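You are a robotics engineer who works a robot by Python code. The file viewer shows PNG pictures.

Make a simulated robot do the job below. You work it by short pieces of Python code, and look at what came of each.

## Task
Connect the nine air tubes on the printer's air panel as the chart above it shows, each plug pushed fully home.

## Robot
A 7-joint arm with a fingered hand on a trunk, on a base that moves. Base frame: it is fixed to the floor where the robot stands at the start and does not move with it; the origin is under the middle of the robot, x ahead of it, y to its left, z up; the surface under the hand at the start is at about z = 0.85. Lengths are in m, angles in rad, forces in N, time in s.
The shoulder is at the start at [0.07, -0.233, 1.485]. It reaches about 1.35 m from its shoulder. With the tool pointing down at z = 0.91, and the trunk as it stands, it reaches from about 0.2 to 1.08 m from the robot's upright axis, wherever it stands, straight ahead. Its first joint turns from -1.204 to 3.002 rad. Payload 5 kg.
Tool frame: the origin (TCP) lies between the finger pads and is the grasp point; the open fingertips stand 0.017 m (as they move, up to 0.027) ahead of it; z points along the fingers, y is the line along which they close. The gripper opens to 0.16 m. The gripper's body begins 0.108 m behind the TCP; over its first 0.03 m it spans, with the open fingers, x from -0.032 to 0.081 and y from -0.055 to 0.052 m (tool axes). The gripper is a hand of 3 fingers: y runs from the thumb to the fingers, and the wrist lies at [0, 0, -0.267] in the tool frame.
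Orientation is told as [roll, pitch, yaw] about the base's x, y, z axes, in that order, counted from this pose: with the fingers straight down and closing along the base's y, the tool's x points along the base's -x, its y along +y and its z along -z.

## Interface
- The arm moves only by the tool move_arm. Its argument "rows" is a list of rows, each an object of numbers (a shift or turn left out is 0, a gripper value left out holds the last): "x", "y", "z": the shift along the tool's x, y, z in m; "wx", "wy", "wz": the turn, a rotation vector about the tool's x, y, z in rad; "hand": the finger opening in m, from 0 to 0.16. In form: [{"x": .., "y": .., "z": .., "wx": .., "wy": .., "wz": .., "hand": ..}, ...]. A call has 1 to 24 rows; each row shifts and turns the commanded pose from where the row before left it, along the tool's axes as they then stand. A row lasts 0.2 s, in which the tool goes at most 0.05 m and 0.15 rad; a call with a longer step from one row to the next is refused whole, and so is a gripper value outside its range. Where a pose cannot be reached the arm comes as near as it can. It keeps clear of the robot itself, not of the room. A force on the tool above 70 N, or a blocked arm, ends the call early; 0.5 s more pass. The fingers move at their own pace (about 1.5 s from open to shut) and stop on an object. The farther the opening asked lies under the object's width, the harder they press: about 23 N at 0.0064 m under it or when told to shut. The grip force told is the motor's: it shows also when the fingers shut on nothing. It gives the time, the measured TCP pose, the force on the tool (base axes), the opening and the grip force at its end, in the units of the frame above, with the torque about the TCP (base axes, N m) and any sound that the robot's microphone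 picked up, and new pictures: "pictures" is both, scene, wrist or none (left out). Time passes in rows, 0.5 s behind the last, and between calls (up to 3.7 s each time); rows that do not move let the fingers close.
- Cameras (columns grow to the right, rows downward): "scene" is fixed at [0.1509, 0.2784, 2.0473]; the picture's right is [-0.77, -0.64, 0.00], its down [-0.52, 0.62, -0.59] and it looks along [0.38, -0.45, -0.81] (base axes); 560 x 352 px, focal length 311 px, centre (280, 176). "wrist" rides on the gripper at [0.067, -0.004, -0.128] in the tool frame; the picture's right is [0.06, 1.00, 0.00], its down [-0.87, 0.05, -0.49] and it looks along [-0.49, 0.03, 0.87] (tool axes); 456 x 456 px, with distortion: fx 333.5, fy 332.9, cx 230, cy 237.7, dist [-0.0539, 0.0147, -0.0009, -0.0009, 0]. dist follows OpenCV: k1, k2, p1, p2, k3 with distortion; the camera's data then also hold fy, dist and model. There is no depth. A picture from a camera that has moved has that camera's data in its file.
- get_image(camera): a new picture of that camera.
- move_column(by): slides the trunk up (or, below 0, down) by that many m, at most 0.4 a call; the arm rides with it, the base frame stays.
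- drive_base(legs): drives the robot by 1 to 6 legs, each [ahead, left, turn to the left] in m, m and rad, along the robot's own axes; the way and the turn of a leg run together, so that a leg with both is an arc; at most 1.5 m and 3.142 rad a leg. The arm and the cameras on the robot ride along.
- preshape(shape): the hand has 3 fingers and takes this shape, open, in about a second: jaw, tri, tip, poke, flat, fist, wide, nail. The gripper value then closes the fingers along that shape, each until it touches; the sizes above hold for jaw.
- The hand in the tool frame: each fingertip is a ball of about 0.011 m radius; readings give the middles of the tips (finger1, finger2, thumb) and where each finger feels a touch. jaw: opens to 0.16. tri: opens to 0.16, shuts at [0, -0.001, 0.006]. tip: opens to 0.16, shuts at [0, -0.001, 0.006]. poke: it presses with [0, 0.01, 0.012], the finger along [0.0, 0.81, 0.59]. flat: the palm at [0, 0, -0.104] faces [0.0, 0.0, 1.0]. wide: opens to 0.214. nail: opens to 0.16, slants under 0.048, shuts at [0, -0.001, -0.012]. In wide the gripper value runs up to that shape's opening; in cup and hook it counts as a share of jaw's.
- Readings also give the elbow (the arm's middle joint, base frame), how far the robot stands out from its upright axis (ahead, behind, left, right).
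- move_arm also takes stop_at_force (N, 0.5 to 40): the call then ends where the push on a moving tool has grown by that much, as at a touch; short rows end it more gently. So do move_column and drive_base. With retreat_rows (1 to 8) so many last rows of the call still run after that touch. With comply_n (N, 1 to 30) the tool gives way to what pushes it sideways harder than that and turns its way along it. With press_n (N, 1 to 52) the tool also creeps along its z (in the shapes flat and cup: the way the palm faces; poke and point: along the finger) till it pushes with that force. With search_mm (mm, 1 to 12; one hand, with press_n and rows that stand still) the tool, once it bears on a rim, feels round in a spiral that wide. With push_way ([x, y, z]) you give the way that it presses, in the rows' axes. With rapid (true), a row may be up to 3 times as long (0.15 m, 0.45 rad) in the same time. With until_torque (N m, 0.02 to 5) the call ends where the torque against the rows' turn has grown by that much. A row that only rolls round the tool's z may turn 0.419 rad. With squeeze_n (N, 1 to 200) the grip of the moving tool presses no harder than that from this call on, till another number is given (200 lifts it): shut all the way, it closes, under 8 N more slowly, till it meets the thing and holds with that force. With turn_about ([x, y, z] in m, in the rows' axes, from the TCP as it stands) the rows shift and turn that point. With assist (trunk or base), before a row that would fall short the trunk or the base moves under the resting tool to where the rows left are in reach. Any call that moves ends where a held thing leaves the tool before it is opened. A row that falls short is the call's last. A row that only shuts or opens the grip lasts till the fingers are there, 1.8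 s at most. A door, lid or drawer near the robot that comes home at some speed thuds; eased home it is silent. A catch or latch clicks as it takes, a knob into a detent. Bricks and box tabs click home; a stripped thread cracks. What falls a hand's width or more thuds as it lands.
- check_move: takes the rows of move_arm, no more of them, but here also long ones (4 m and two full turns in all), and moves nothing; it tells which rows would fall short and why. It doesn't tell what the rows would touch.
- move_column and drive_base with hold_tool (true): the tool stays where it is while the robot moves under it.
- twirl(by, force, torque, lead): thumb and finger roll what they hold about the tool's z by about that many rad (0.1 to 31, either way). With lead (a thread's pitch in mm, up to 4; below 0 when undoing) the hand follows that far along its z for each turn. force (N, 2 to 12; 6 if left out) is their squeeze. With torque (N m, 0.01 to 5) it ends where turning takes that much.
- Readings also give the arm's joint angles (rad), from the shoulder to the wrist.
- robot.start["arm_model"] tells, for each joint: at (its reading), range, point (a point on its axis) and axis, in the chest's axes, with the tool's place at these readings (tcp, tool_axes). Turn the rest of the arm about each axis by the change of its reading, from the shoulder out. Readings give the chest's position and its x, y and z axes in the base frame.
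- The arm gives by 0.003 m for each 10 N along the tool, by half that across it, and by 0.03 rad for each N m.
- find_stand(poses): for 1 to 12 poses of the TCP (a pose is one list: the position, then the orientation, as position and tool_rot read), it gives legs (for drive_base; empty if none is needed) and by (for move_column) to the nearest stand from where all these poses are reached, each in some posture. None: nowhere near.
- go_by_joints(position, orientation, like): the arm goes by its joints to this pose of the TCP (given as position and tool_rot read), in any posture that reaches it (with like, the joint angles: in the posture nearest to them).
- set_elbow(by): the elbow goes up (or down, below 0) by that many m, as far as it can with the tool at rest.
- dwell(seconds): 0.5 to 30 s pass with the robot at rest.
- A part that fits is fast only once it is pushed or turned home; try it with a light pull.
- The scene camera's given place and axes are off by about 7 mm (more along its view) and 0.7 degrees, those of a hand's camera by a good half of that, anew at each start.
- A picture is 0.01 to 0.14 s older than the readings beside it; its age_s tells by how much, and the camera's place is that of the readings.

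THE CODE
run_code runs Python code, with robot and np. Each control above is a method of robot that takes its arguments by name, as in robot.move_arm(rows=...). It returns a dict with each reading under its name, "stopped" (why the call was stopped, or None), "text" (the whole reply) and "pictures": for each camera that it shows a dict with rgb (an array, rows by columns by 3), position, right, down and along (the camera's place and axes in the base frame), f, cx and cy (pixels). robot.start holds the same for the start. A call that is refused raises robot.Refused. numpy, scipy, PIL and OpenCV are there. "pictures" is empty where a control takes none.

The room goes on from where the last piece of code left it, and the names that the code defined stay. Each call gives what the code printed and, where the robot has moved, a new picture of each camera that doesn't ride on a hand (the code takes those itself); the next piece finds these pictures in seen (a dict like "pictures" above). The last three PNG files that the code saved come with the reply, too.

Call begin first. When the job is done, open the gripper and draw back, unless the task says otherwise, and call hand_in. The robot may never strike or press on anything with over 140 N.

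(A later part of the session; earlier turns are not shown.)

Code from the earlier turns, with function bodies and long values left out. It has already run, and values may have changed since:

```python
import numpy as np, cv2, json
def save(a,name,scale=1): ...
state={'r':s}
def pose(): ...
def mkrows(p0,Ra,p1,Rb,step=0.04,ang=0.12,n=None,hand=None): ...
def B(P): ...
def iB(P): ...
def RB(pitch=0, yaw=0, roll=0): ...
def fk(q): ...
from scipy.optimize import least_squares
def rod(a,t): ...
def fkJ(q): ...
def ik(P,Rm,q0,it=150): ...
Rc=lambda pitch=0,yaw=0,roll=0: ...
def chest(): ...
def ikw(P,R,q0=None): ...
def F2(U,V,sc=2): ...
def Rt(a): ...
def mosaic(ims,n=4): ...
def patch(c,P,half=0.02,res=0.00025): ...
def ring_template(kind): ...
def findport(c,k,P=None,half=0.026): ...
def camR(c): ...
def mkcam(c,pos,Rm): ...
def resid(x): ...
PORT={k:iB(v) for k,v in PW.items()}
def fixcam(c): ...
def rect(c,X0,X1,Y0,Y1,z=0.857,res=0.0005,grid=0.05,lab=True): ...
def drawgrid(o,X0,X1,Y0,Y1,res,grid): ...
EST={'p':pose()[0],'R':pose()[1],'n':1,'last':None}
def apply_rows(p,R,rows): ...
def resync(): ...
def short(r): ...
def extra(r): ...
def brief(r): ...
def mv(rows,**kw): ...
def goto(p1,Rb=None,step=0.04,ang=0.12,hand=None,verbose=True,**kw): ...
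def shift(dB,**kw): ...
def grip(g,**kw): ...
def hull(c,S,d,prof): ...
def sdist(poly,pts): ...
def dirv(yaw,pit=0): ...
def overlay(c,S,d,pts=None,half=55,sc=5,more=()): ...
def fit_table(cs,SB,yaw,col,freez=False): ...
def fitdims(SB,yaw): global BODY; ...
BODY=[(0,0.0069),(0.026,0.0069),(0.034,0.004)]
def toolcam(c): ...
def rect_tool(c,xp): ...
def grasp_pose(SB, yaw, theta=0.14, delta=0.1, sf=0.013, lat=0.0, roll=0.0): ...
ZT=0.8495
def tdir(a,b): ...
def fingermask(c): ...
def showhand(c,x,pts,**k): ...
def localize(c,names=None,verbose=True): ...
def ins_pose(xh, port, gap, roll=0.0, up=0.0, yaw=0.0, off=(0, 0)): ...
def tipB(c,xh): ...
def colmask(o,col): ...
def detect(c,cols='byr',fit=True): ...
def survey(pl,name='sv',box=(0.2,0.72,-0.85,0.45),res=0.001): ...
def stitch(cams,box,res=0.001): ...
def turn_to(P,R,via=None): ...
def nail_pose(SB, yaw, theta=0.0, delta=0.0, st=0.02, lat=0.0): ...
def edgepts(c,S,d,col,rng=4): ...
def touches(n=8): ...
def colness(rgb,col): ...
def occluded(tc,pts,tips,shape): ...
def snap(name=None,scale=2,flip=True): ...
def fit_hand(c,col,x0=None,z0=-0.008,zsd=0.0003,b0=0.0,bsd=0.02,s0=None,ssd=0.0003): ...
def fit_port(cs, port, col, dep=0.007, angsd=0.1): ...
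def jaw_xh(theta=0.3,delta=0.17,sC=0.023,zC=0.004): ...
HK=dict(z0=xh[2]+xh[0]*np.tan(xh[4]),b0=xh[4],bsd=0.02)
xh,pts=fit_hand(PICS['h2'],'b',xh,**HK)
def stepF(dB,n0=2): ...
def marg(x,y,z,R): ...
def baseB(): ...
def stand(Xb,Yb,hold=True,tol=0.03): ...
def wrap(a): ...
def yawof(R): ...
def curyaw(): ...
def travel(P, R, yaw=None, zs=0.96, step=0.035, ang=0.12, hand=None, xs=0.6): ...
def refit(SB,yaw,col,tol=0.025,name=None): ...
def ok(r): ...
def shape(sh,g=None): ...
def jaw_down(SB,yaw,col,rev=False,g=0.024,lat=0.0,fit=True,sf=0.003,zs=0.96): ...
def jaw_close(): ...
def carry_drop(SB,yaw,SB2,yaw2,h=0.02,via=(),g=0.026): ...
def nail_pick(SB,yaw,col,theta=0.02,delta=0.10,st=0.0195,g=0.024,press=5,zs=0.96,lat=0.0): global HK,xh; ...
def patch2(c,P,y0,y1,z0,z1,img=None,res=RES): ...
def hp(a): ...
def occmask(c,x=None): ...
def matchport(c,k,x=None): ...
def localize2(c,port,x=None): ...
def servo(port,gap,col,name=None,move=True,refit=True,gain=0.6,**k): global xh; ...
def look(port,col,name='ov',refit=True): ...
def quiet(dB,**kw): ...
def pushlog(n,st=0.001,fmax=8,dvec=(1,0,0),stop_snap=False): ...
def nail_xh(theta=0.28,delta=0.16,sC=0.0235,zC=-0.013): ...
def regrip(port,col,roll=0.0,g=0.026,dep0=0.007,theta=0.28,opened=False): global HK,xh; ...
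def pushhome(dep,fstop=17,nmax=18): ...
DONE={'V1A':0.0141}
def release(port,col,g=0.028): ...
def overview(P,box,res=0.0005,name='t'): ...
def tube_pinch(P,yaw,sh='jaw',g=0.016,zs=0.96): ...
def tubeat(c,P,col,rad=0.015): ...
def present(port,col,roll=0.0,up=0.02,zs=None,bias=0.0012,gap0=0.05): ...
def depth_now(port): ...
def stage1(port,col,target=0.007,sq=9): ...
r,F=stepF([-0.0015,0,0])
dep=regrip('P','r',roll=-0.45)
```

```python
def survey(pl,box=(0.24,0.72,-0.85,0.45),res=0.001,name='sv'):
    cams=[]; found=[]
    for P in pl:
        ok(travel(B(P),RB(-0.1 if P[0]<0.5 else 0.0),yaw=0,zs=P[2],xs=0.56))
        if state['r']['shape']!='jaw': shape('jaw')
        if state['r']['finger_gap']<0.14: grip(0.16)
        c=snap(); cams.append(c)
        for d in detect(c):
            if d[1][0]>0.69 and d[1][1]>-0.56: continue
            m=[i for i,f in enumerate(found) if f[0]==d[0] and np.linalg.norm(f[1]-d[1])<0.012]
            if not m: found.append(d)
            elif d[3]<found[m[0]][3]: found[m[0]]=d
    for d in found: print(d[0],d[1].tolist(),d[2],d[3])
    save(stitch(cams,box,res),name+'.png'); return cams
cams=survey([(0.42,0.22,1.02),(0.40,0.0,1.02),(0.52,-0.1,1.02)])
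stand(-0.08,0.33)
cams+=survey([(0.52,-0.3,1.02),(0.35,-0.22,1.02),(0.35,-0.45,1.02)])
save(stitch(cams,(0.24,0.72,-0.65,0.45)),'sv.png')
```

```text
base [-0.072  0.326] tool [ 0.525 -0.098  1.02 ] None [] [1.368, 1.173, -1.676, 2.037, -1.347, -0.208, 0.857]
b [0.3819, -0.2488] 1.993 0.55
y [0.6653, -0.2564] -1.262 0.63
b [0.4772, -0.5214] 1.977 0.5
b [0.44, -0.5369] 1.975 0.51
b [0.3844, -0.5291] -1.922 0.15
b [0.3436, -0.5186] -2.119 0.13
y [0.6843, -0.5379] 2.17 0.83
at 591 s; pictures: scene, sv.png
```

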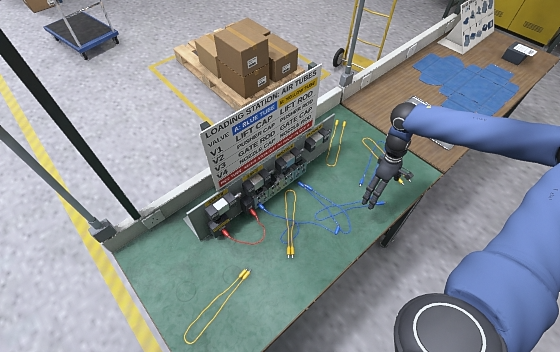

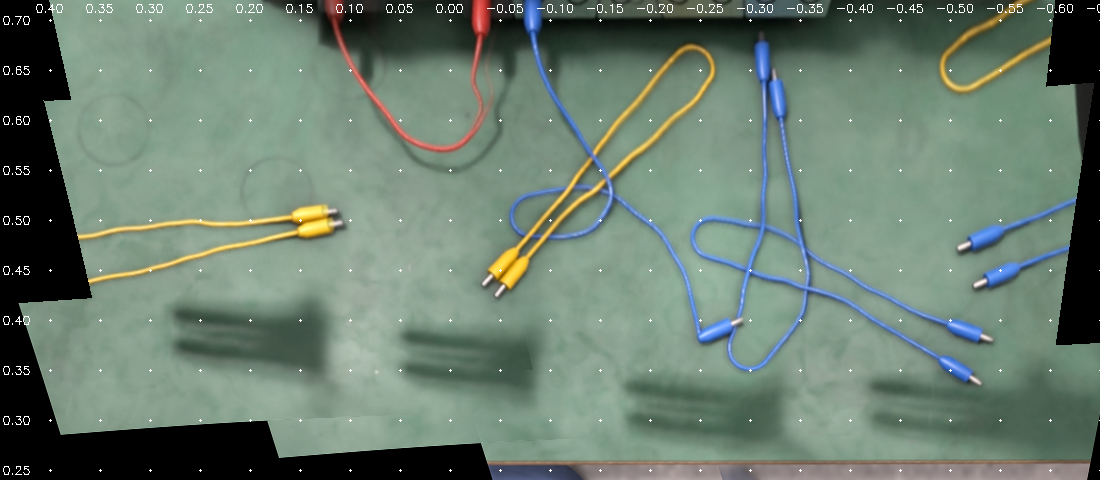

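```python
def best_fit(c,ctr,yaw,col):
    out=[]
    for y in (yaw,yaw+np.pi):
        try:
            xx,pts,e=fit_table([c],np.array(ctr[:2])+0.0155*dirv(y)[:2],y,col); out.append((e,xx))
        except Exception: pass
    return min(out,key=lambda t:t[0])
_detect=detect
def detect(c,cols='byr'):
    out=[]
    for col,S,yaw,e in _detect(c,cols,fit=False):
        try: e,xx=best_fit(c,S-0.0155*dirv(yaw)[:2],yaw,col)
        except Exception: continue
        out.append((col,np.round(xx[:2],4),round(float(wrap(xx[3])),3),round(float(e),2)))
    return out
def closeup(P,yaw=0.0,half=0.08,z=0.96,name='t'):
    R=RB(0,yaw); ok(travel(B([P[0],P[1],z])-0.0*R[:,0],R,yaw=yaw,zs=z)); c=snap()
    save(rect(c,P[0]-half,P[0]+half,P[1]-half,P[1]+half,z=0.8565,res=half/300,grid=0.02),name+'.png'); return c
c=closeup((0.45,-0.06),-0.72)
for S,y in [((0.442,-0.040),2.42),((0.433,-0.055),2.42)]:
    xx,pts,e=fit_table([c],S,y,'y'); print(np.round(xx,4),e,len(pts[0]))
```

```text
[ 0.4465 -0.0421  0.8565  2.3523  0.     -1.0749] 0.33962917295906153 49
[ 0.4357 -0.0554  0.8565  2.4765 -0.     -1.2372] 0.4233545329632778 55
at 594 s; pictures: scene, t.png
```

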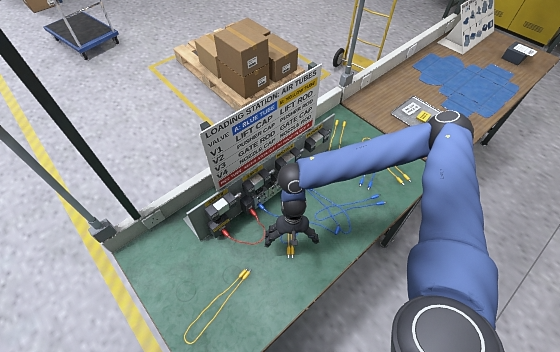

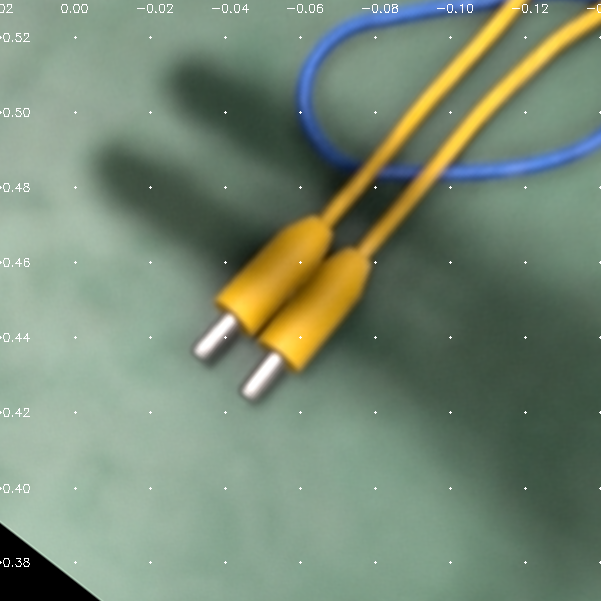

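```python
def sweep(P0,dirn,dist=0.06,g=0.09,groove=True,zs=0.95,ytool=None):
    shape('jaw',g); yaw=dirn+np.pi/2 if ytool is None else ytool
    R=RB(0,yaw); th=np.array(state['r']['fingertips'][2]); th=np.array([0,th[1]-0.001,0.0195]); u=dirv(dirn)
    p=B([P0[0],P0[1],ZT])-R@th
    ok(travel(p+[0,0,0.03],R,yaw=yaw,zs=zs))
    if groove:
        r=goto(p+[0,0,0.008],R,step=0.002,stop_at_force=2,verbose=False); print('tip height',round(EST['p'][2]-p[2],4),r.get('touch'))
        r=shift(u*0.012,step=0.002,stop_at_force=6,verbose=False); p=p+B(u*0.012); dist-=0.012
    r=goto(p+[0,0,0.002],R,step=0.002,stop_at_force=3,verbose=False); print('tip height',round(EST['p'][2]-p[2],4),r.get('touch'))
    r=shift(u*dist,step=0.004,stop_at_force=6,verbose=False)
    r=shift([0,0,0.08]-u*0.01,step=0.02,verbose=False)
sweep((0.452,-0.060),-2.29,0.06)
c=closeup((0.43,-0.09),0.0,half=0.1); print(detect(c,'y'))
```

```text
B [ 0.4922 -0.0166  0.8807] F [-0.7 -0.3  0.3] T [0.   0.05 0.02] gap 0.0896 grip 0.0 stop stopped in row 10: the force on the tool changed by as much as was asked; the commanded pose now lies on the row's line, as far along as the tool got {'stopped in row 10': "the force on the tool changed by as much as was asked; the commanded pose now lies on the row's line, as far along as the tool got"}
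tip height 0.0117 None
B [ 0.4826 -0.0248  0.8794] F [-0.3  0.5  1.9] T [-0.03  0.08  0.01] gap 0.0893 grip 0.0 stop stopped in row 4: the force on the tool changed by as much as was asked; the commanded pose now lies on the row's line, as far along as the tool got {'touch': [None, None, [0.0005, -0.0573, 0.0165]], 'stopped in row 4': "the force on the tool changed by as much as was asked; the commanded pose now lies on the row's line, as far along as the tool got"}
tip height 0.0104 [None, None, [0.0005, -0.0573, 0.0165]]
[('y', array([ 0.446 , -0.0415]), 2.363, 0.43), ('y', array([ 0.4289, -0.0616]), 2.532, 0.29)]
at 610 s; pictures: scene, t.png
```

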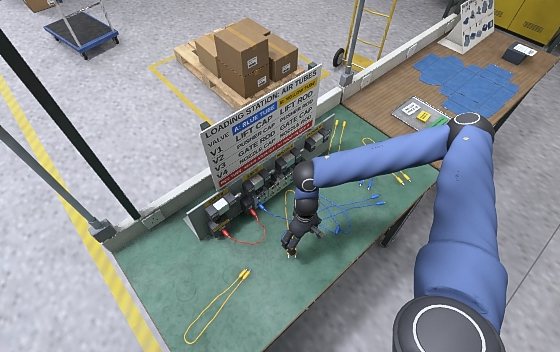

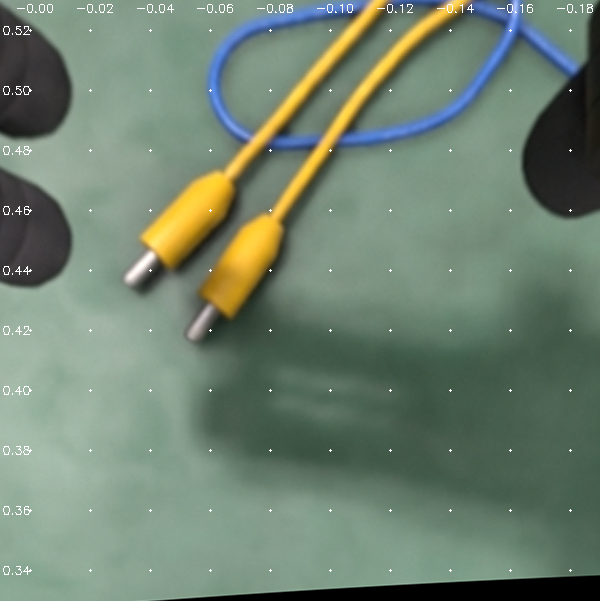

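```python
def sweep(P0,dirn,dist=0.06,g=0.09,zs=0.95,ytool=None):
    shape('jaw',g); yaw=dirn+np.pi/2 if ytool is None else ytool
    R=RB(0,yaw); th=np.array(state['r']['fingertips'][2]); th=np.array([0,th[1]-0.001,0.0195]); u=dirv(dirn)
    p=B([P0[0],P0[1],ZT])-R@th
    ok(travel(p+[0,0,0.03],R,yaw=yaw,zs=zs))
    for i in range(4):
        r=goto(p+[0,0,0.0025],R,step=0.001,stop_at_force=4,verbose=False); h=EST['p'][2]-p[2]; print('tip height',round(h,4))
        if h<0.005: break
        r=shift(u*0.004,step=0.002,verbose=False); p=p+B(u*0.002); r=shift(-u*0.002,step=0.002,verbose=False)
    if h<0.006: r=shift(u*dist,step=0.004,stop_at_force=6,verbose=False)
    r=shift([0,0,0.08]-u*0.01,step=0.02,verbose=False)
sweep((0.4495,-0.0615),-2.27,0.06)
c=closeup((0.43,-0.09),0.0,half=0.1); print(detect(c,'y'))
```

```text
B [ 0.4869 -0.0168  0.8757] F [0.  0.7 2.6] T [-0.13  0.07 -0.03] gap 0.0904 grip 0.1 stop stopped in row 24: the force on the tool changed by as much as was asked; the commanded pose now lies on the row's line, as far along as the tool got {'touch': [None, None, [0.0007, -0.0519, 0.0139]], 'stopped in row 24': "the force on the tool changed by as much as was asked; the commanded pose now lies on the row's line, as far along as the tool got"}
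tip height 0.0067
B [ 0.4859 -0.0172  0.8732] F [ 0.  -0.3  2.4] T [-0.12  0.06  0.05] gap 0.0911 grip 0.1 stop stopped in row 5: the force on the tool changed by as much as was asked; the commanded pose now lies on the row's line, as far along as the tool got {'touch': [None, None, [0.0005, -0.0501, 0.0136]], 'stopped in row 5': "the force on the tool changed by as much as was asked; the commanded pose now lies on the row's line, as far along as the tool got"}
tip height 0.0042
[('y', array([ 0.6635, -0.2198]), 1.333, 0.57), ('y', array([ 0.4453, -0.0418]), 2.441, 0.33), ('y', array([ 0.3961, -0.1214]), 2.995, 0.45)]
at 629 s; pictures: scene, t.png
```

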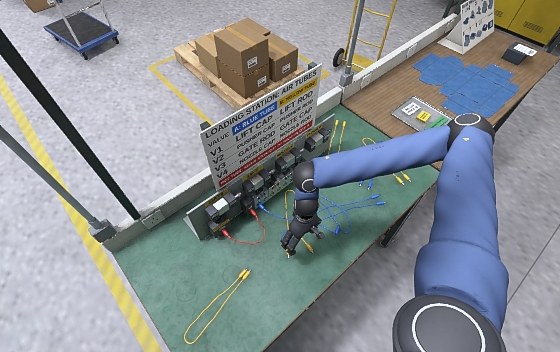

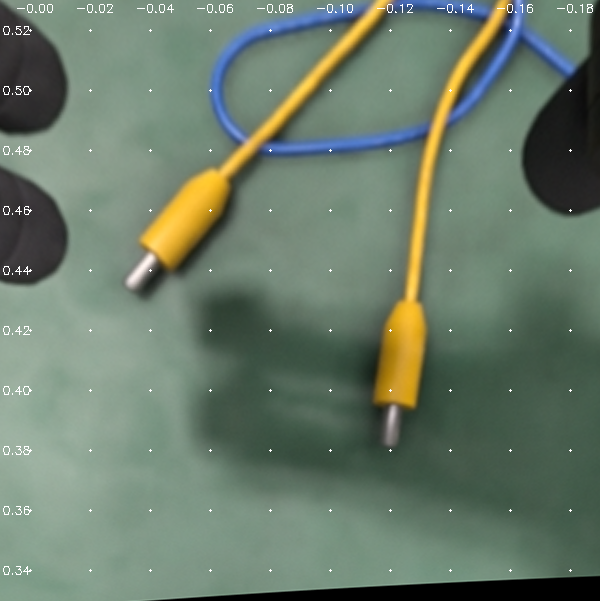

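```python
_refit=refit
def refit(SB,yaw,col,tol=0.025,name=None): return _refit(SB,yaw,col,tol,None)
def present(port,col,roll=0.0,up=0.015,zs=None,bias=0.0012,gap0=0.05):
    off=(-bias*np.sin(roll),bias*np.cos(roll)); k=dict(roll=roll,up=up,off=off)
    p,R=ins_pose(xh,port,gap0,**k)
    ok(travel(p,R,yaw=0.12,zs=zs or 0.93,step=0.02,ang=0.1))
    for g in (0.016,0.005,0.003):
        c,pts=servo(port,g,col,**k)
        t=state['r'].get('touch')
        if state['r']['stopped'] and np.linalg.norm(state['r']['force'])>2.5: snap('i1'); raise RuntimeError('bump '+brief(state['r']))
        if not t or sum(q is None for q in t)>1: snap('i1'); raise RuntimeError('grip lost?')
    save(c['rgb'][::-1,::-1].copy(),'i1.png',1.3)
    return k
nail_pick((0.396,-0.1214),2.995,'y',st=0.0205)
K=present('V1B','y',roll=0.42,zs=0.94)
```

```text
plug [ 0.3955 -0.1213  0.8565  2.9932] err 0.27 n 90
plug [ 0.3951 -0.1212  0.8565  2.9933] err 0.3 n 112
down B [ 0.4167 -0.1256  0.8484] F [-1.4  0.9  5.3] T [-0.01 -0.08 -0.03] gap 0.0242 grip 0.0 stop None {'mean force': [-0.22, -0.12, 3.11], 'touch': [[0.019, 0.0183, -0.0027], [-0.0095, 0.0174, -0.0026], [0.0004, -0.0237, -0.0024]]}
shut B [ 0.417  -0.1256  0.8483] F [ 0.2 -1.2  3.6] T [-0.02 -0.03 -0.02] gap 0.008 grip 5.2 stop None {'mean force': [-0.29, -0.23, 4.71], 'touch': [[0.0137, 0.0099, -0.005], [-0.0143, 0.0047, -0.0093], [-0.0016, -0.0092, -0.0093]]}
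on bench [-0.0214 -0.0027 -0.0084 -0.1362  0.0265]
lift B [ 0.4162 -0.1263  0.8637] F [-0.3 -0.3  0.7] T [ 0.   -0.02  0.  ] gap 0.0072 grip 5.2 stop None {'touch': [[0.011, 0.0053, -0.0093], [-0.014, 0.0043, -0.0099], [-0.0003, -0.008, -0.0102]]}
lifted [-0.0215 -0.0029 -0.0075 -0.1455  0.0279]
n 2 0.97 xh [-0.0215 -0.0032 -0.0075 -0.1638  0.0247] tip-port mm [-49.5  -1.8   0.6] dir [ 1.    -0.021  0.016] gap 0.0057
n 2 0.97 xh [-0.0215 -0.0033 -0.0075 -0.1655  0.0249] tip-port mm [-15.6  -1.    0.3] dir [ 1.    -0.004  0.014] gap 0.0057
n 2 0.96 xh [-0.0215 -0.0032 -0.0074 -0.1613  0.0266] tip-port mm [-4.7  0.4  0.5] dir [1.    0.002 0.015] gap 0.0057
at 662 s; pictures: scene, ov.png, i1.png
```

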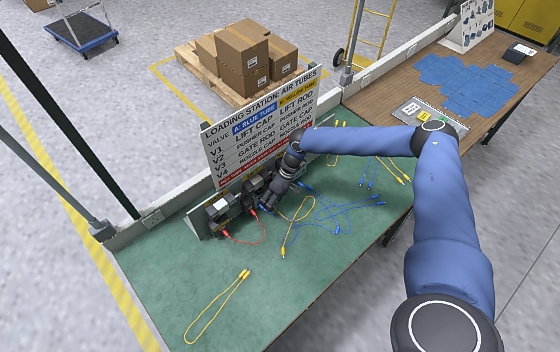

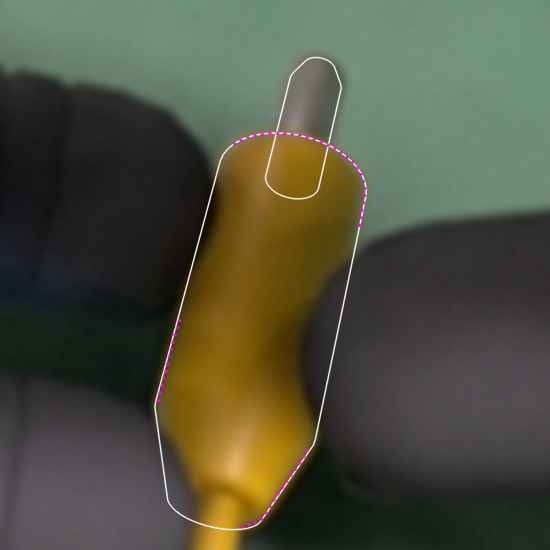

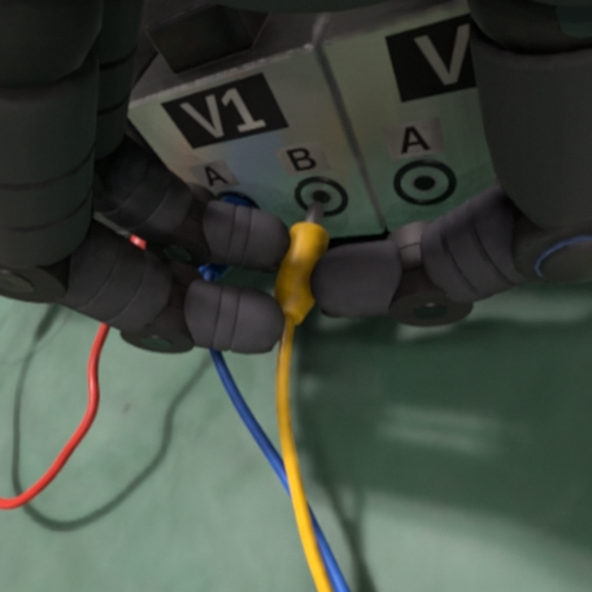

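```python
def fit_port(cs,port,col,dep=0.007,angsd=0.1):
    x=np.array([dep,0,0.0,0,0]); P=PORT[port]
    def Sd(x):
        d=dirv(x[1],x[2]); return B(P+[0,x[3],x[4]]-d*(0.014-x[0])),B(d)
    for rng in (8,5,3,2):
        pts=[edgepts(c,*Sd(x),col,rng) for c in cs]
        pts=[p_[~occluded(toolcam(c),p_,c['tips'],c['shape'])] if len(p_) and 'tips' in c else p_ for c,p_ in zip(cs,pts)]
        def f(x):
            e=np.concatenate([sdist(hull(c,*Sd(x),BODY),p_)/0.6 for c,p_ in zip(cs,pts) if len(p_)]); e=np.sign(e)*np.sqrt(np.log1p(e*e))*0.7
            return np.r_[e,x[1]/angsd,x[2]/angsd,x[3]/0.0002,x[4]/0.0002]
        x=least_squares(f,x,x_scale=[.001,.03,.03,.001,.001]).x
    S,d=Sd(x)
    return x,S,d,[overlay(c,S,d,p_,more=[B(P)],half=50,sc=4) for c,p_ in zip(cs,pts)]
def stage1(port,col,target=0.0072,sq=9,fmax=7):
    r=mv([{}]*2,squeeze_n=sq); hist=[]; ds=[]; F=np.zeros(3); rim=False
    for i in range(18):
        lat=np.clip(np.where(np.abs(F[1:])>0.6,F[1:],0)*0.0003,-0.0005,0.0005)
        r,F=stepF([0.001,lat[0],lat[1]],n0=1); d=depth_now(port); ds.append(d); T=iB(r['wrist_torque'])
        hist.append('%.1f:%.1f'%(d*1000,-F[0]))
        dm=np.mean(ds[-2:])+0.0004; rim=(-F[0]>3.8 and dm<0.002)
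        if r['stopped'] or (dm>=target and d>target-0.0005) or rim or np.linalg.norm(F)>fmax: break
    print('stage1',' '.join(hist),'| F',np.round(F,1),'T',np.round(T,2),r['finger_gap'],r['stopped'])
    c=localize2(snap(),port,xh); xx,S,d,ov=fit_port([c],port,col,dep=max(dm,0),angsd=0.04); print('in by',np.round(xx,4),c['msc']); save(ov[0],'ov.png')
    return xx[0] if not rim else 0
def finish(port,col,dep,roll=0.0):
    F=iB(state['r'].get('mean force',state['r']['force']))
    if F[0]<-2: stepF([F[0]/4000,0,0],n0=1)
    dep=regrip(port,col,roll=roll,dep0=dep)
    if pushhome(dep): release(port,col); return True
    snap('h2'); print('NO SNAP'); return False
dep=stage1('V1B','y')
if dep>0.0055: finish('V1B','y',dep,roll=0.52)
```

```text
stage1 -3.6:0.4 -0.4:0.3 -1.0:0.3 -0.8:2.5 -0.5:5.1 | F [-5.1 -0.3 -0.4] T [ 0.06 -0.04 -0.06] 0.0049 None
in by [ 0.0014  0.0256  0.0194 -0.0002 -0.0001] 0.95
at 667 s; pictures: scene, ov.png
```

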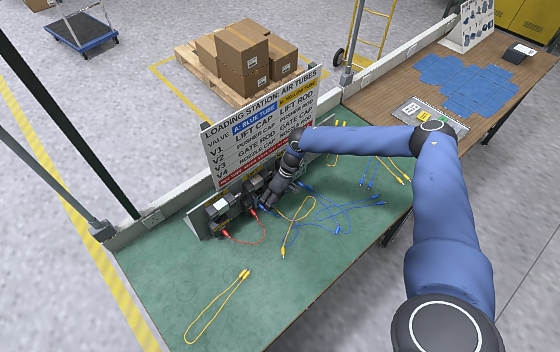

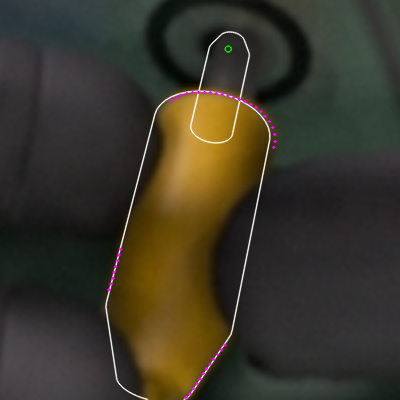

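```python
def rim_offset(port,col):
    global xh
    c=snap(); xh,pts=fit_hand(c,col,xh,**HK); c=localize2(c,port,xh); t,d=tipB(c,xh); o=iB(c['position']); v=t-o
    q=o+v*(PORT[port][0]-o[0])/v[0]; e=q-PORT[port]; print('xh',np.round(xh,4),'tip-port',np.round((t-PORT[port])*1000,1),'on face mm',np.round(e*1000,1))
    save(overlay(c,B(t-0.014*d),B(d),pts,more=[B(PORT[port])],half=50,sc=6),'ov2.png'); return e
e=rim_offset('V1B','y')
```

```text
xh [-0.0215 -0.0034 -0.0066 -0.1712  0.0256] tip-port [ 0.1 -2.2  0.9] on face mm [ 0.  -2.2  1.1]
at 667 s; pictures: ov2.png
```

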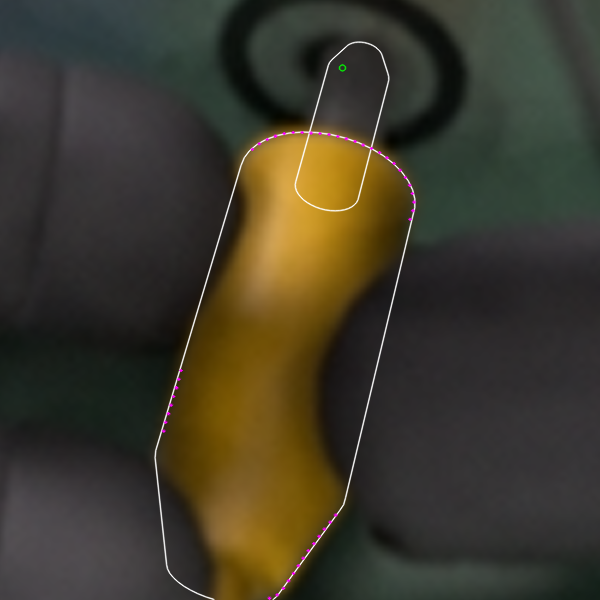

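```python
def insert(port,col,roll2=0.0,tries=3,first_rim=False):
    for t in range(tries):
        dep=0 if (first_rim and t==0) else stage1(port,col)
        if dep>0.0055: return finish(port,col,dep,roll=roll2)
        if dep>0.003: print('stuck part way'); return False
        e=rim_offset(port,col)
        if np.linalg.norm(e)>0.006: print('far off'); return False
        stepF([-0.0035,0,0],n0=0); stepF([0,-0.9*e[1],-0.9*e[2]],n0=0)
    return False
print(insert('V1B','y',0.52,first_rim=True))
```

```text
xh [-0.0215 -0.0035 -0.0066 -0.1717  0.025 ] tip-port [ 0.1 -2.2  1. ] on face mm [ 0.  -2.3  1.1]
Traceback (most recent call last):
  File "code76", line 11, in <module>
    print(insert('V1B','y',0.52,first_rim=True))
          ~~~~~~^^^^^^^^^^^^^^^^^^^^^^^^^^^^^^^
  File "code76", line 9, in insert
    stepF([-0.0035,0,0],n0=0); stepF([0,-0.9*e[1],-0.9*e[2]],n0=0)
    ~~~~~^^^^^^^^^^^^^^^^^^^^
  File "code50", line 3, in stepF
    d=EST['R'].T@B(dB); r=mv([dict(x=float(d[0]),y=float(d[1]),z=float(d[2]))]+[{}]*(n0+1)); return r,iB(r['mean force'])
                                                                                                         ~^^^^^^^^^^^^^^
KeyError: 'mean force'
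at 667 s; pictures: scene, ov2.png
```

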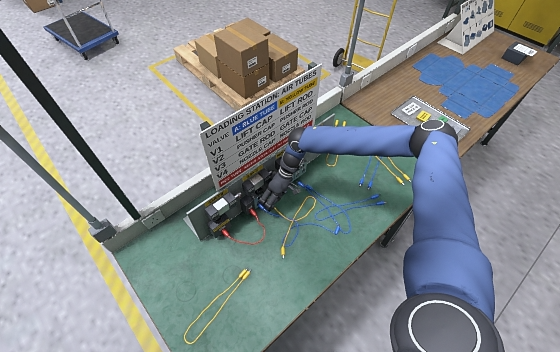

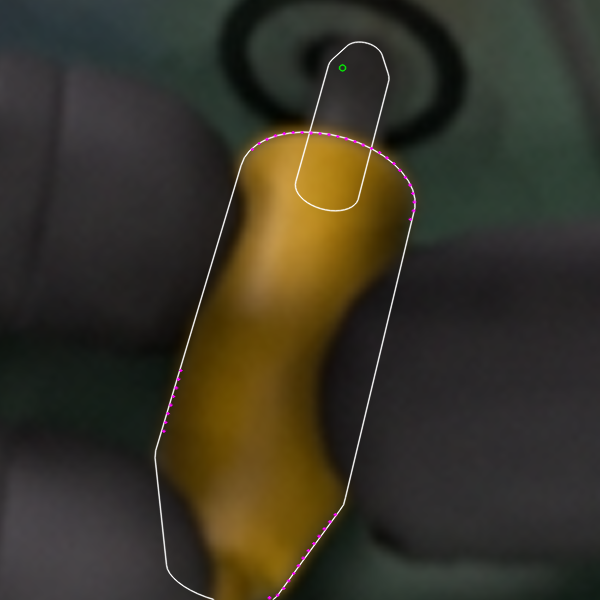

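```python
def stepF(dB,n0=2):
    d=EST['R'].T@B(dB); r=mv([dict(x=float(d[0]),y=float(d[1]),z=float(d[2]))]+[{}]*(n0+1)); return r,iB(r.get('mean force',r['force']))
stepF([0,0.002,-0.001],n0=0)
print(insert('V1B','y',0.52))
```

```text
stage1 -2.0:0.1 0.2:0.4 0.2:0.1 1.9:0.5 2.8:1.6 4.3:2.8 4.4:4.0 4.9:4.6 6.9:3.1 7.4:4.2 | F [-4.2 -0.3  0. ] T [ 0.01 -0.02 -0.01] 0.0041 None
in by [ 0.0069 -0.0103  0.0036  0.0001  0.    ] 0.96
sits 2 0.96 [ 0.0071 -0.0095  0.0321  0.0001  0.0001]
regrip B [ 0.6587 -0.1155  0.8885] F [0.3 0.1 0. ] T [-0.01 -0.    0.01] gap 0.0027 grip 16.3 stop None {'mean force': [0.31, 0.24, 0.1], 'touch': [[0.0101, 0.0016, -0.0141], [-0.0147, 0.0033, -0.0109], [-0.001, -0.0094, -0.0131]]}
push 2.4 4.3 5.4 5.7 8.0 9.5 11.0 13.2 9.9*snap 8.4 10.8 11.6 13.2 16.9 20.5 | moved 6.3 mm [-20.5   0.    1.1] [ 0.02 -0.19 -0.15] [[0.0108, 0.0027, -0.0134], [-0.0146, 0.0031, -0.011], [-0.0006, -0.0091, -0.0128]]
V1B depth 1 [ 0.0149 -0.0089 -0.0092  0.0002  0.0001]
True
at 702 s; pictures: scene, ov.png, ov2.png
```

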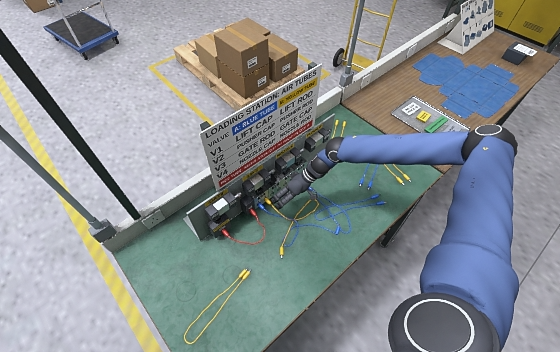

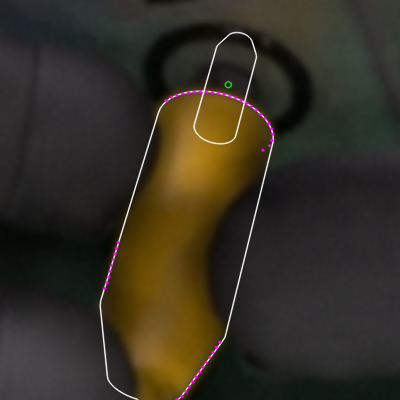

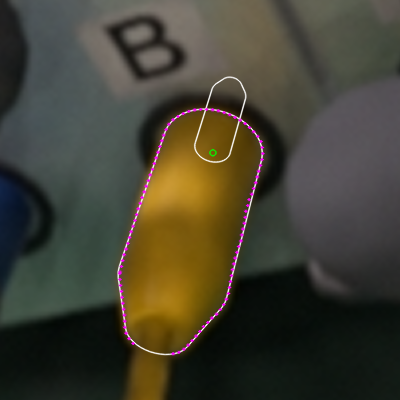

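```python
cams=survey([(0.52,-0.15,1.02),(0.36,-0.12,1.02),(0.36,-0.33,1.02),(0.52,-0.36,1.02)],box=(0.25,0.72,-0.6,0.15),res=0.0007)
```

```text
b [0.6723, -0.3122] 0.065 0.27
y [0.4617, -0.0195] 2.435 0.19
b [0.3943, -0.2798] -1.093 0.22
b [0.3838, -0.5294] -1.903 0.38
b [0.3431, -0.5187] -2.127 0.19
b [0.4751, -0.5195] 1.975 0.39
at 710 s; pictures: scene, sv.png
```

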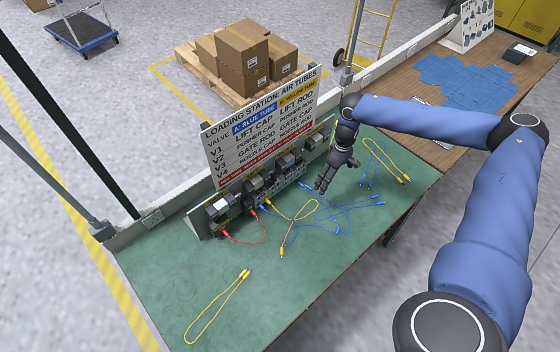

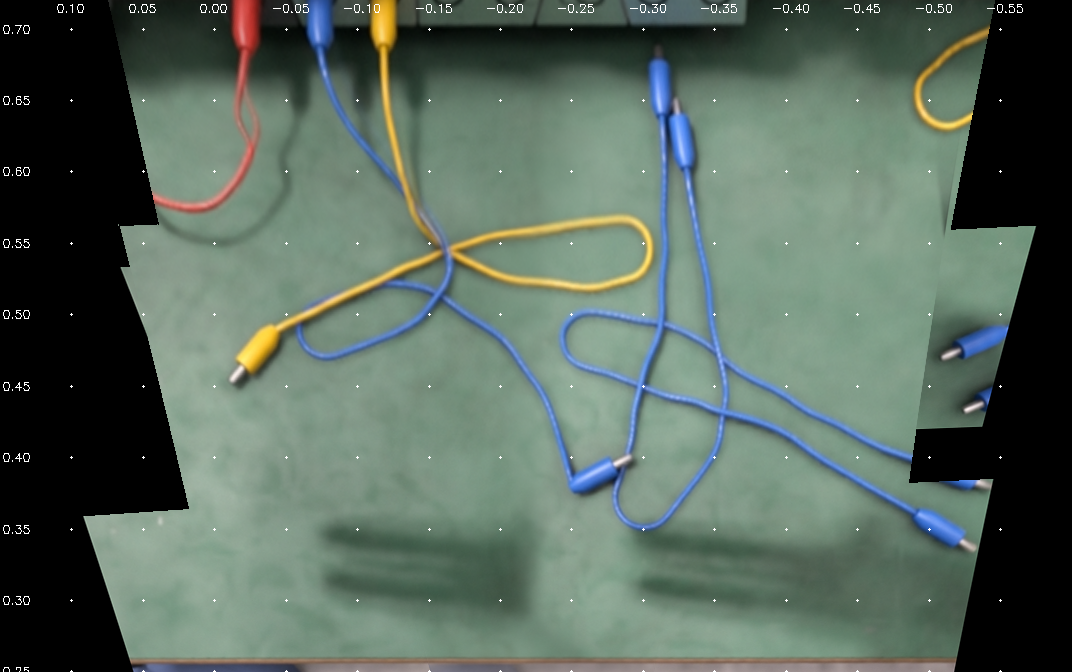

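```python
def nudge(path,ytool,roll=0.2,g=0.09,h=0.0015,zs=0.95,fmax=5):
    shape('jaw',g); R=RB(0,ytool,roll); th=np.array(state['r']['fingertips'][2]); 
    low=R@np.array([0,th[1],0.0055])+np.array([0,0,-0.0135])
    P=lambda q,hh: B([q[0],q[1],ZT+hh])-low
    ok(travel(P(path[0],0.035),R,yaw=ytool,zs=zs))
    goto(P(path[0],0.012),R,step=0.008,stop_at_force=4,verbose=False)
    r=goto(P(path[0],-0.004),R,step=0.001,stop_at_force=2.5,verbose=False) if False else mv([{}]*10,press_n=2,push_way=(R.T@[0,0,-1.]).tolist())
    h0=EST['p'][2]-P(path[0],0)[2]; print('touch height',round(h0,4),r.get('touch'),np.round(r['force'],1))
    if h0<0.005:
        goto(P(path[0],h0+h),R,verbose=False)
        for q in path[1:]:
            r=goto(P(q,h0+h),R,step=0.005,stop_at_force=fmax,verbose=False)
            if r['stopped']: break
    u=np.array(path[-1])-path[-2]; u=u/np.linalg.norm(u)
    shift([-0.006*u[0],-0.006*u[1],0.0],verbose=False); shift([0,0,0.08],step=0.02,verbose=False)
nudge([(0.414,-0.272),(0.395,-0.262),(0.36,-0.235)],ytool=2.5+np.pi/2-2*np.pi+0.3)
c=closeup((0.37,-0.27),0.0,half=0.1); print(detect(c,'b'))
```

```text
touch height 0.0068 None [ 0.1 -0.2 -0.2]
[('b', array([ 0.3949, -0.279 ]), -1.104, 0.23)]
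at 727 s; pictures: scene, t.png
```

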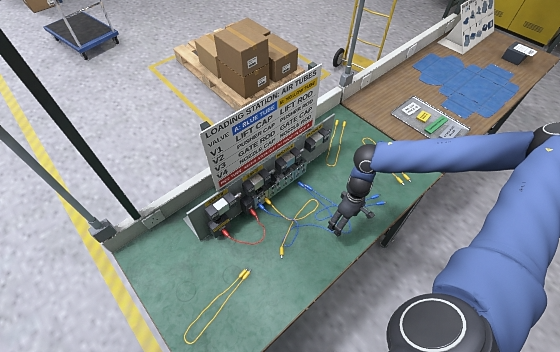

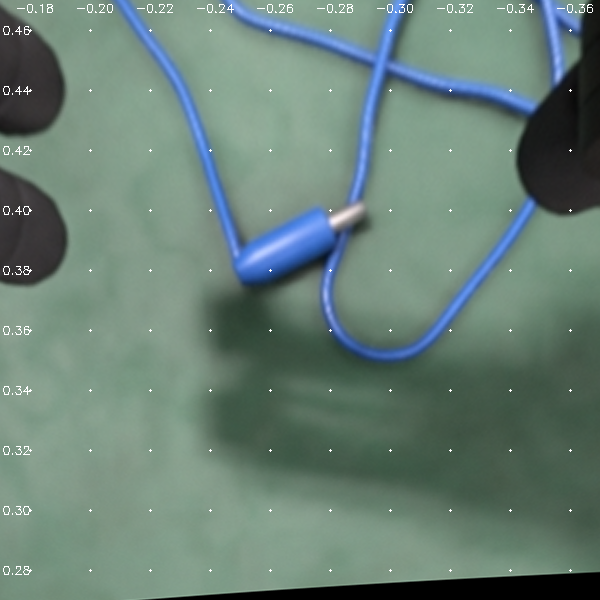

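```python
def nudge(path,ytool,roll=0.2,g=0.09,h=0.001,zs=0.95,fmax=5):
    shape('jaw',g); R=RB(0,ytool,roll); th=np.array(state['r']['fingertips'][2])
    low=R@np.array([0,th[1],0.0055])+np.array([0,0,-0.0135])
    P=lambda q,hh: B([q[0],q[1],ZT+hh])-low
    ok(travel(P(path[0],0.035),R,yaw=ytool,zs=zs))
    r=goto(P(path[0],0.016),R,step=0.008,verbose=False)
    rows=mkrows(EST['p'],R,P(path[0],-0.005),R,step=0.001); r=mv(rows[:24],stop_at_force=2.5)
    h0=EST['p'][2]-P(path[0],0)[2]; print('touch height',round(h0,4),r.get('touch'),np.round(r['force'],1))
    if h0<0.005:
        goto(P(path[0],h0+h),R,verbose=False)
        for q in path[1:]:
            r=goto(P(q,h0+h),R,step=0.005,stop_at_force=fmax,verbose=False)
            if r['stopped']: break
    u=np.array(path[-1])-path[-2]; u=u/np.linalg.norm(u)
    shift([-0.006*u[0],-0.006*u[1],0.0],verbose=False); shift([0,0,0.08],step=0.02,verbose=False)
nudge([(0.375,-0.305),(0.355,-0.305),(0.295,-0.365)],ytool=-0.78)
cams=survey([(0.36,-0.33,1.02),(0.52,-0.33,1.02)],box=(0.25,0.72,-0.6,-0.1),res=0.0008)
```

```text
touch height 0.0005 [None, None, [-0.0004, -0.0633, 0.0173]] [-0.2  0.   0.5]
B [ 0.3371 -0.3259  0.8831] F [0.3 1.  2.4] T [-0.1   0.09  0.  ] gap 0.0914 grip 0.1 stop stopped in row 18: the force on the tool changed by as much as was asked; the commanded pose now lies on the row's line, as far along as the tool got {'stopped in row 18': "the force on the tool changed by as much as was asked; the commanded pose now lies on the row's line, as far along as the tool got"}
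b [0.3519, -0.3058] -2.45 0.3
b [0.5899, -0.3271] 0.013 0.23
b [0.5894, -0.3078] 0.017 0.41
at 749 s; pictures: scene, sv.png
```

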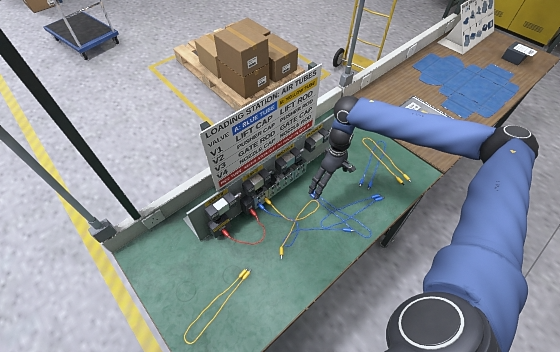

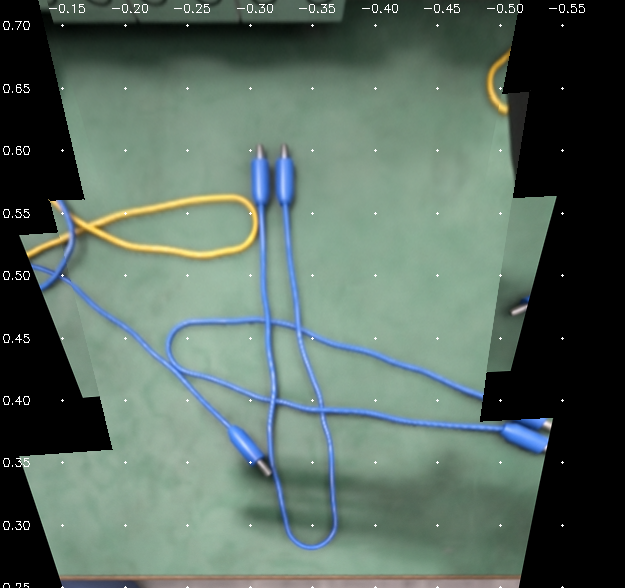

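```python
def sweep(P0,dirn,dist=0.06,g=0.09,zs=0.95,roll=0.12):
    shape('jaw',g); yaw=dirn+np.pi/2; R=RB(0,yaw,roll); th=np.array(state['r']['fingertips'][2]); u=dirv(dirn)
    low=R@np.array([0,th[1],0.0055])+np.array([0,0,-0.0135]); p=B([P0[0],P0[1],ZT])-low
    ok(travel(p+[0,0,0.03],R,yaw=yaw,zs=zs)); goto(p+[0,0,0.016],R,verbose=False); hs=[]
    for i in range(7):
        r=mv(mkrows(EST['p'],R,p+[0,0,0.0015],R,step=0.001)[:24],stop_at_force=3.5); h=EST['p'][2]-p[2]; hs.append(round(float(h),4))
        if h<0.0045: break
        quiet(u*0.005,step=0.002); p=p+B(u*0.0025); quiet(-u*0.0025+[0,0,0.0005],step=0.002)
    print('tip heights',hs)
    if h<0.006: r=shift(u*dist,step=0.004,stop_at_force=6,verbose=False)
    shift(-u*0.005,verbose=False); r=shift([0,0,0.08],step=0.02,verbose=False)
sweep((0.574,-0.3175),-1.57,0.06)
c=closeup((0.56,-0.35),0.0,half=0.1); print(detect(c,'b'))
```

```text
tip heights [0.0083, 0.0047, 0.0017]
[('b', array([ 0.5889, -0.3028]), 0.065, 0.25), ('b', array([ 0.5816, -0.4065]), -0.449, 0.28)]
at 769 s; pictures: scene, t.png
```

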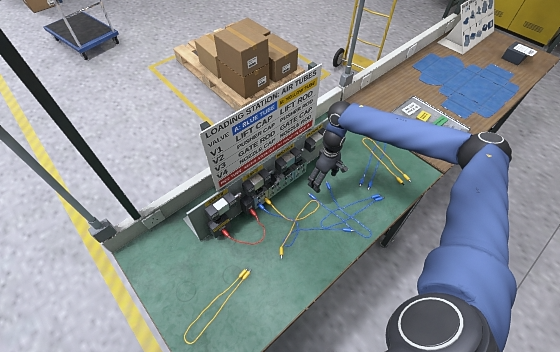

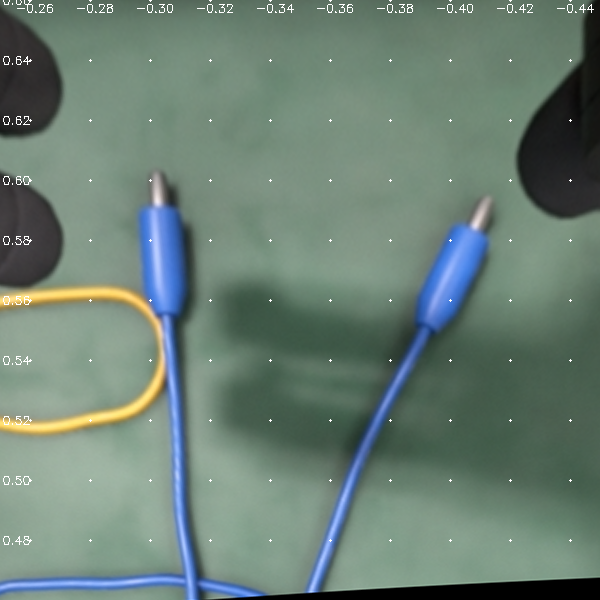

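```python
def present(port,col,roll=0.0,up=0.015,zs=None,bias=0.0006,gap0=0.05):
    off=(-bias*np.sin(roll),bias*np.cos(roll)); k=dict(roll=roll,up=up,off=off)
    p,R=ins_pose(xh,port,gap0,**k)
    r=ok(travel(p,R,yaw=0.12,zs=zs or 0.93,step=0.02,ang=0.1)); print('at standoff F',np.round(iB(r['force']),1),r['joint angles'])
    for g in (0.016,0.006,0.004,0.003):
        t=state['r'].get('touch')
        if not t or sum(q is None for q in t)>1: snap('i1'); raise RuntimeError('grip lost?')
        if g==0.006: mv([{}]*3,squeeze_n=8)
        c,pts=servo(port,g,col,**k)
        if c['msc']<0.6 and g<0.01: snap('i1'); raise RuntimeError('port not seen')
        if state['r']['stopped'] and np.linalg.norm(state['r']['force'])>2.5: snap('i1'); raise RuntimeError('bump '+brief(state['r']))
        if g==0.004 and np.linalg.norm(c['err'][1:]-off)<0.0005: break
    save(c['rgb'][::-1,::-1].copy(),'i1.png',1.0)
    return k
_stage1=stage1
def stage1(port,col): return _stage1(port,col,sq=8)
nail_pick((0.5816,-0.4065),-0.449,'b',st=0.0205)
K=present('V2A','b',roll=0.42,zs=0.95)
print(insert('V2A','b',0.52))
```

```text
plug [ 0.5812 -0.4071  0.8565 -0.4523] err 0.27 n 91
plug [ 0.5811 -0.4065  0.8565 -0.4552] err 0.19 n 112
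down B [ 0.5615 -0.3967  0.8482] F [-0.7 -0.4  4.5] T [ 0.02  0.05 -0.03] gap 0.0243 grip 0.0 stop None {'mean force': [0.21, 0.1, 3.61], 'touch': [[0.0193, 0.0168, -0.0024], [-0.009, 0.0159, -0.0007], [0.0004, -0.0227, -0.0015]]}
shut B [ 0.562  -0.3959  0.8485] F [ 1.7 -0.5  3.5] T [ 0.02 -0.04  0.01] gap 0.0088 grip 4.8 stop None {'mean force': [0.11, 0.51, 4.48], 'touch': [[0.0133, 0.0103, -0.0065], [-0.013, 0.0073, -0.0061], [-0.0005, -0.0101, -0.0093]]}
on bench [-0.0222 -0.0035 -0.0084 -0.1697  0.0263]
lift B [ 0.5608 -0.3957  0.8615] F [-0.4 -0.7 -0.4] T [-0.03  0.03  0.02] gap 0.0067 grip 4.4 stop None {'touch': [[0.0098, 0.0048, -0.0108], [-0.0136, 0.0041, -0.0081], [-0.0019, -0.0072, -0.0109]]}
lifted [-0.0223 -0.0035 -0.0077 -0.1824  0.0254]
at standoff F [ 0.5 -0.3  0.5] [0.689, 1.155, -1.005, 1.552, -1.143, 0.082, 0.073]
n 2 0.97 xh [-0.0223 -0.0036 -0.0079 -0.1812  0.0261] tip-port mm [-50.3  -1.2   0.2] dir [1.    0.003 0.014] gap 0.0069
n 2 0.97 xh [-0.0223 -0.0039 -0.0071 -0.1907  0.0254] tip-port mm [-15.5  -0.   -0.2] dir [ 1.    -0.007  0.011] gap 0.0059
n 2 0.95 xh [-0.0223 -0.0038 -0.0067 -0.1991  0.0244] tip-port mm [-6.  -0.5 -0.1] dir [ 1.    -0.014  0.009] gap 0.0045
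n 2 0.96 xh [-0.0223 -0.0037 -0.0067 -0.1965  0.0246] tip-port mm [-3.2 -0.8 -0.1] dir [ 1.    -0.003  0.015] gap 0.0045
stage1 -1.2:0.3 -0.2:0.3 1.4:0.4 2.0:0.0 2.8:1.0 3.4:1.7 3.6:1.9 4.0:3.2 4.9:4.1 6.8:3.5 8.4:3.5 | F [-3.5  0.7 -0. ] T [-0.01 -0.04 -0.01] 0.0047 None
in by [ 0.0076  0.0063  0.008  -0.     -0.0001] 0.94
sits 2 0.95 [ 0.0073  0.02    0.0069 -0.      0.0001]
regrip B [ 0.6574 -0.1533  0.8891] F [-0.4  0.2  0.4] T [-0.03 -0.02  0.02] gap 0.0034 grip 15.7 stop None {'mean force': [-0.51, 0.9, 0.24], 'touch': [[0.01, 0.0023, -0.014], [-0.0139, 0.0033, -0.0104], [-0.0004, -0.009, -0.0149]]}
push 2.4 4.4 6.9 7.8 9.5 10.9 9.8 9.3*snap 9.4 10.6 11.0 14.1 17.9 | moved 8.5 mm [-17.9   0.8   0.7] [-0.06 -0.19 -0.13] [[0.0104, 0.0023, -0.0155], [-0.0149, 0.0028, -0.0096], [-0.0014, -0.0088, -0.0139]]
V2A depth 1 [ 0.0147 -0.01   -0.0009  0.0001  0.0001]
True
at 827 s; pictures: scene, i1.png, ov.png, ov2.png
```

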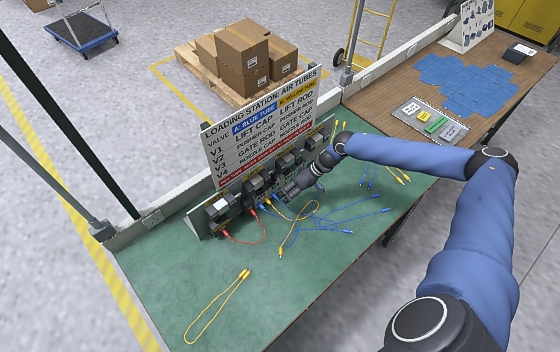

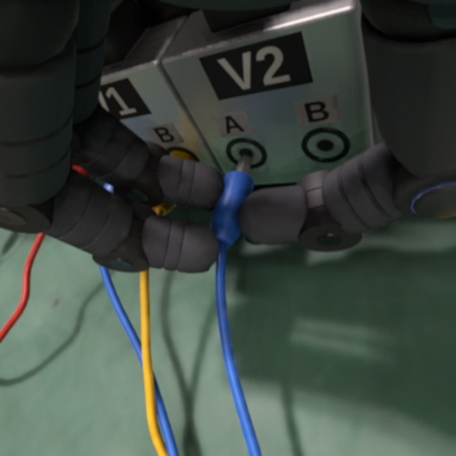

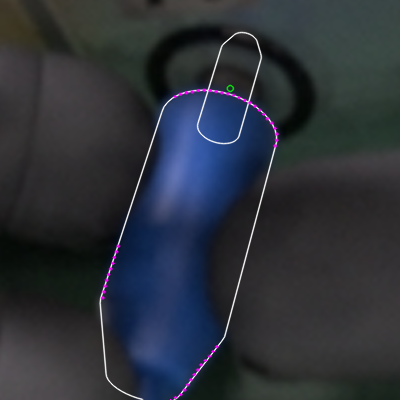

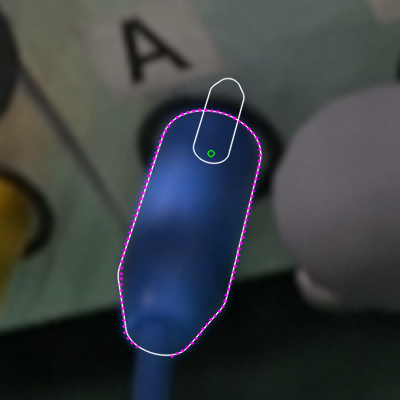

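```python
print(DONE)
cams=survey([(0.52,-0.18,1.02),(0.36,-0.15,1.02),(0.36,-0.38,1.02),(0.52,-0.40,1.02)],box=(0.25,0.72,-0.65,0.1),res=0.0007)
```

```text
{'V1A': 0.0141, 'OUT': 0.014, 'P': 0.0138, 'V1B': 0.0149, 'V2A': 0.0147}
b [0.4559, -0.2292] 0.246 0.95
y [0.4645, -0.0165] 2.433 0.22
b [0.439, -0.2267] 0.812 0.45
b [0.347, -0.3027] -2.446 0.19
b [0.6121, -0.3608] 0.115 0.18
b [0.4757, -0.5191] 1.973 0.26
b [0.4305, -0.2376] -2.779 0.53
b [0.4468, -0.5531] -1.139 0.48
b [0.3857, -0.5329] -1.967 0.16
b [0.3679, -0.2844] 0.69 0.46
b [0.3099, -0.5076] -1.983 0.27
b [0.4864, -0.5451] -1.161 0.55
b [0.4385, -0.5352] 1.974 0.2
at 836 s; pictures: scene, sv.png
```

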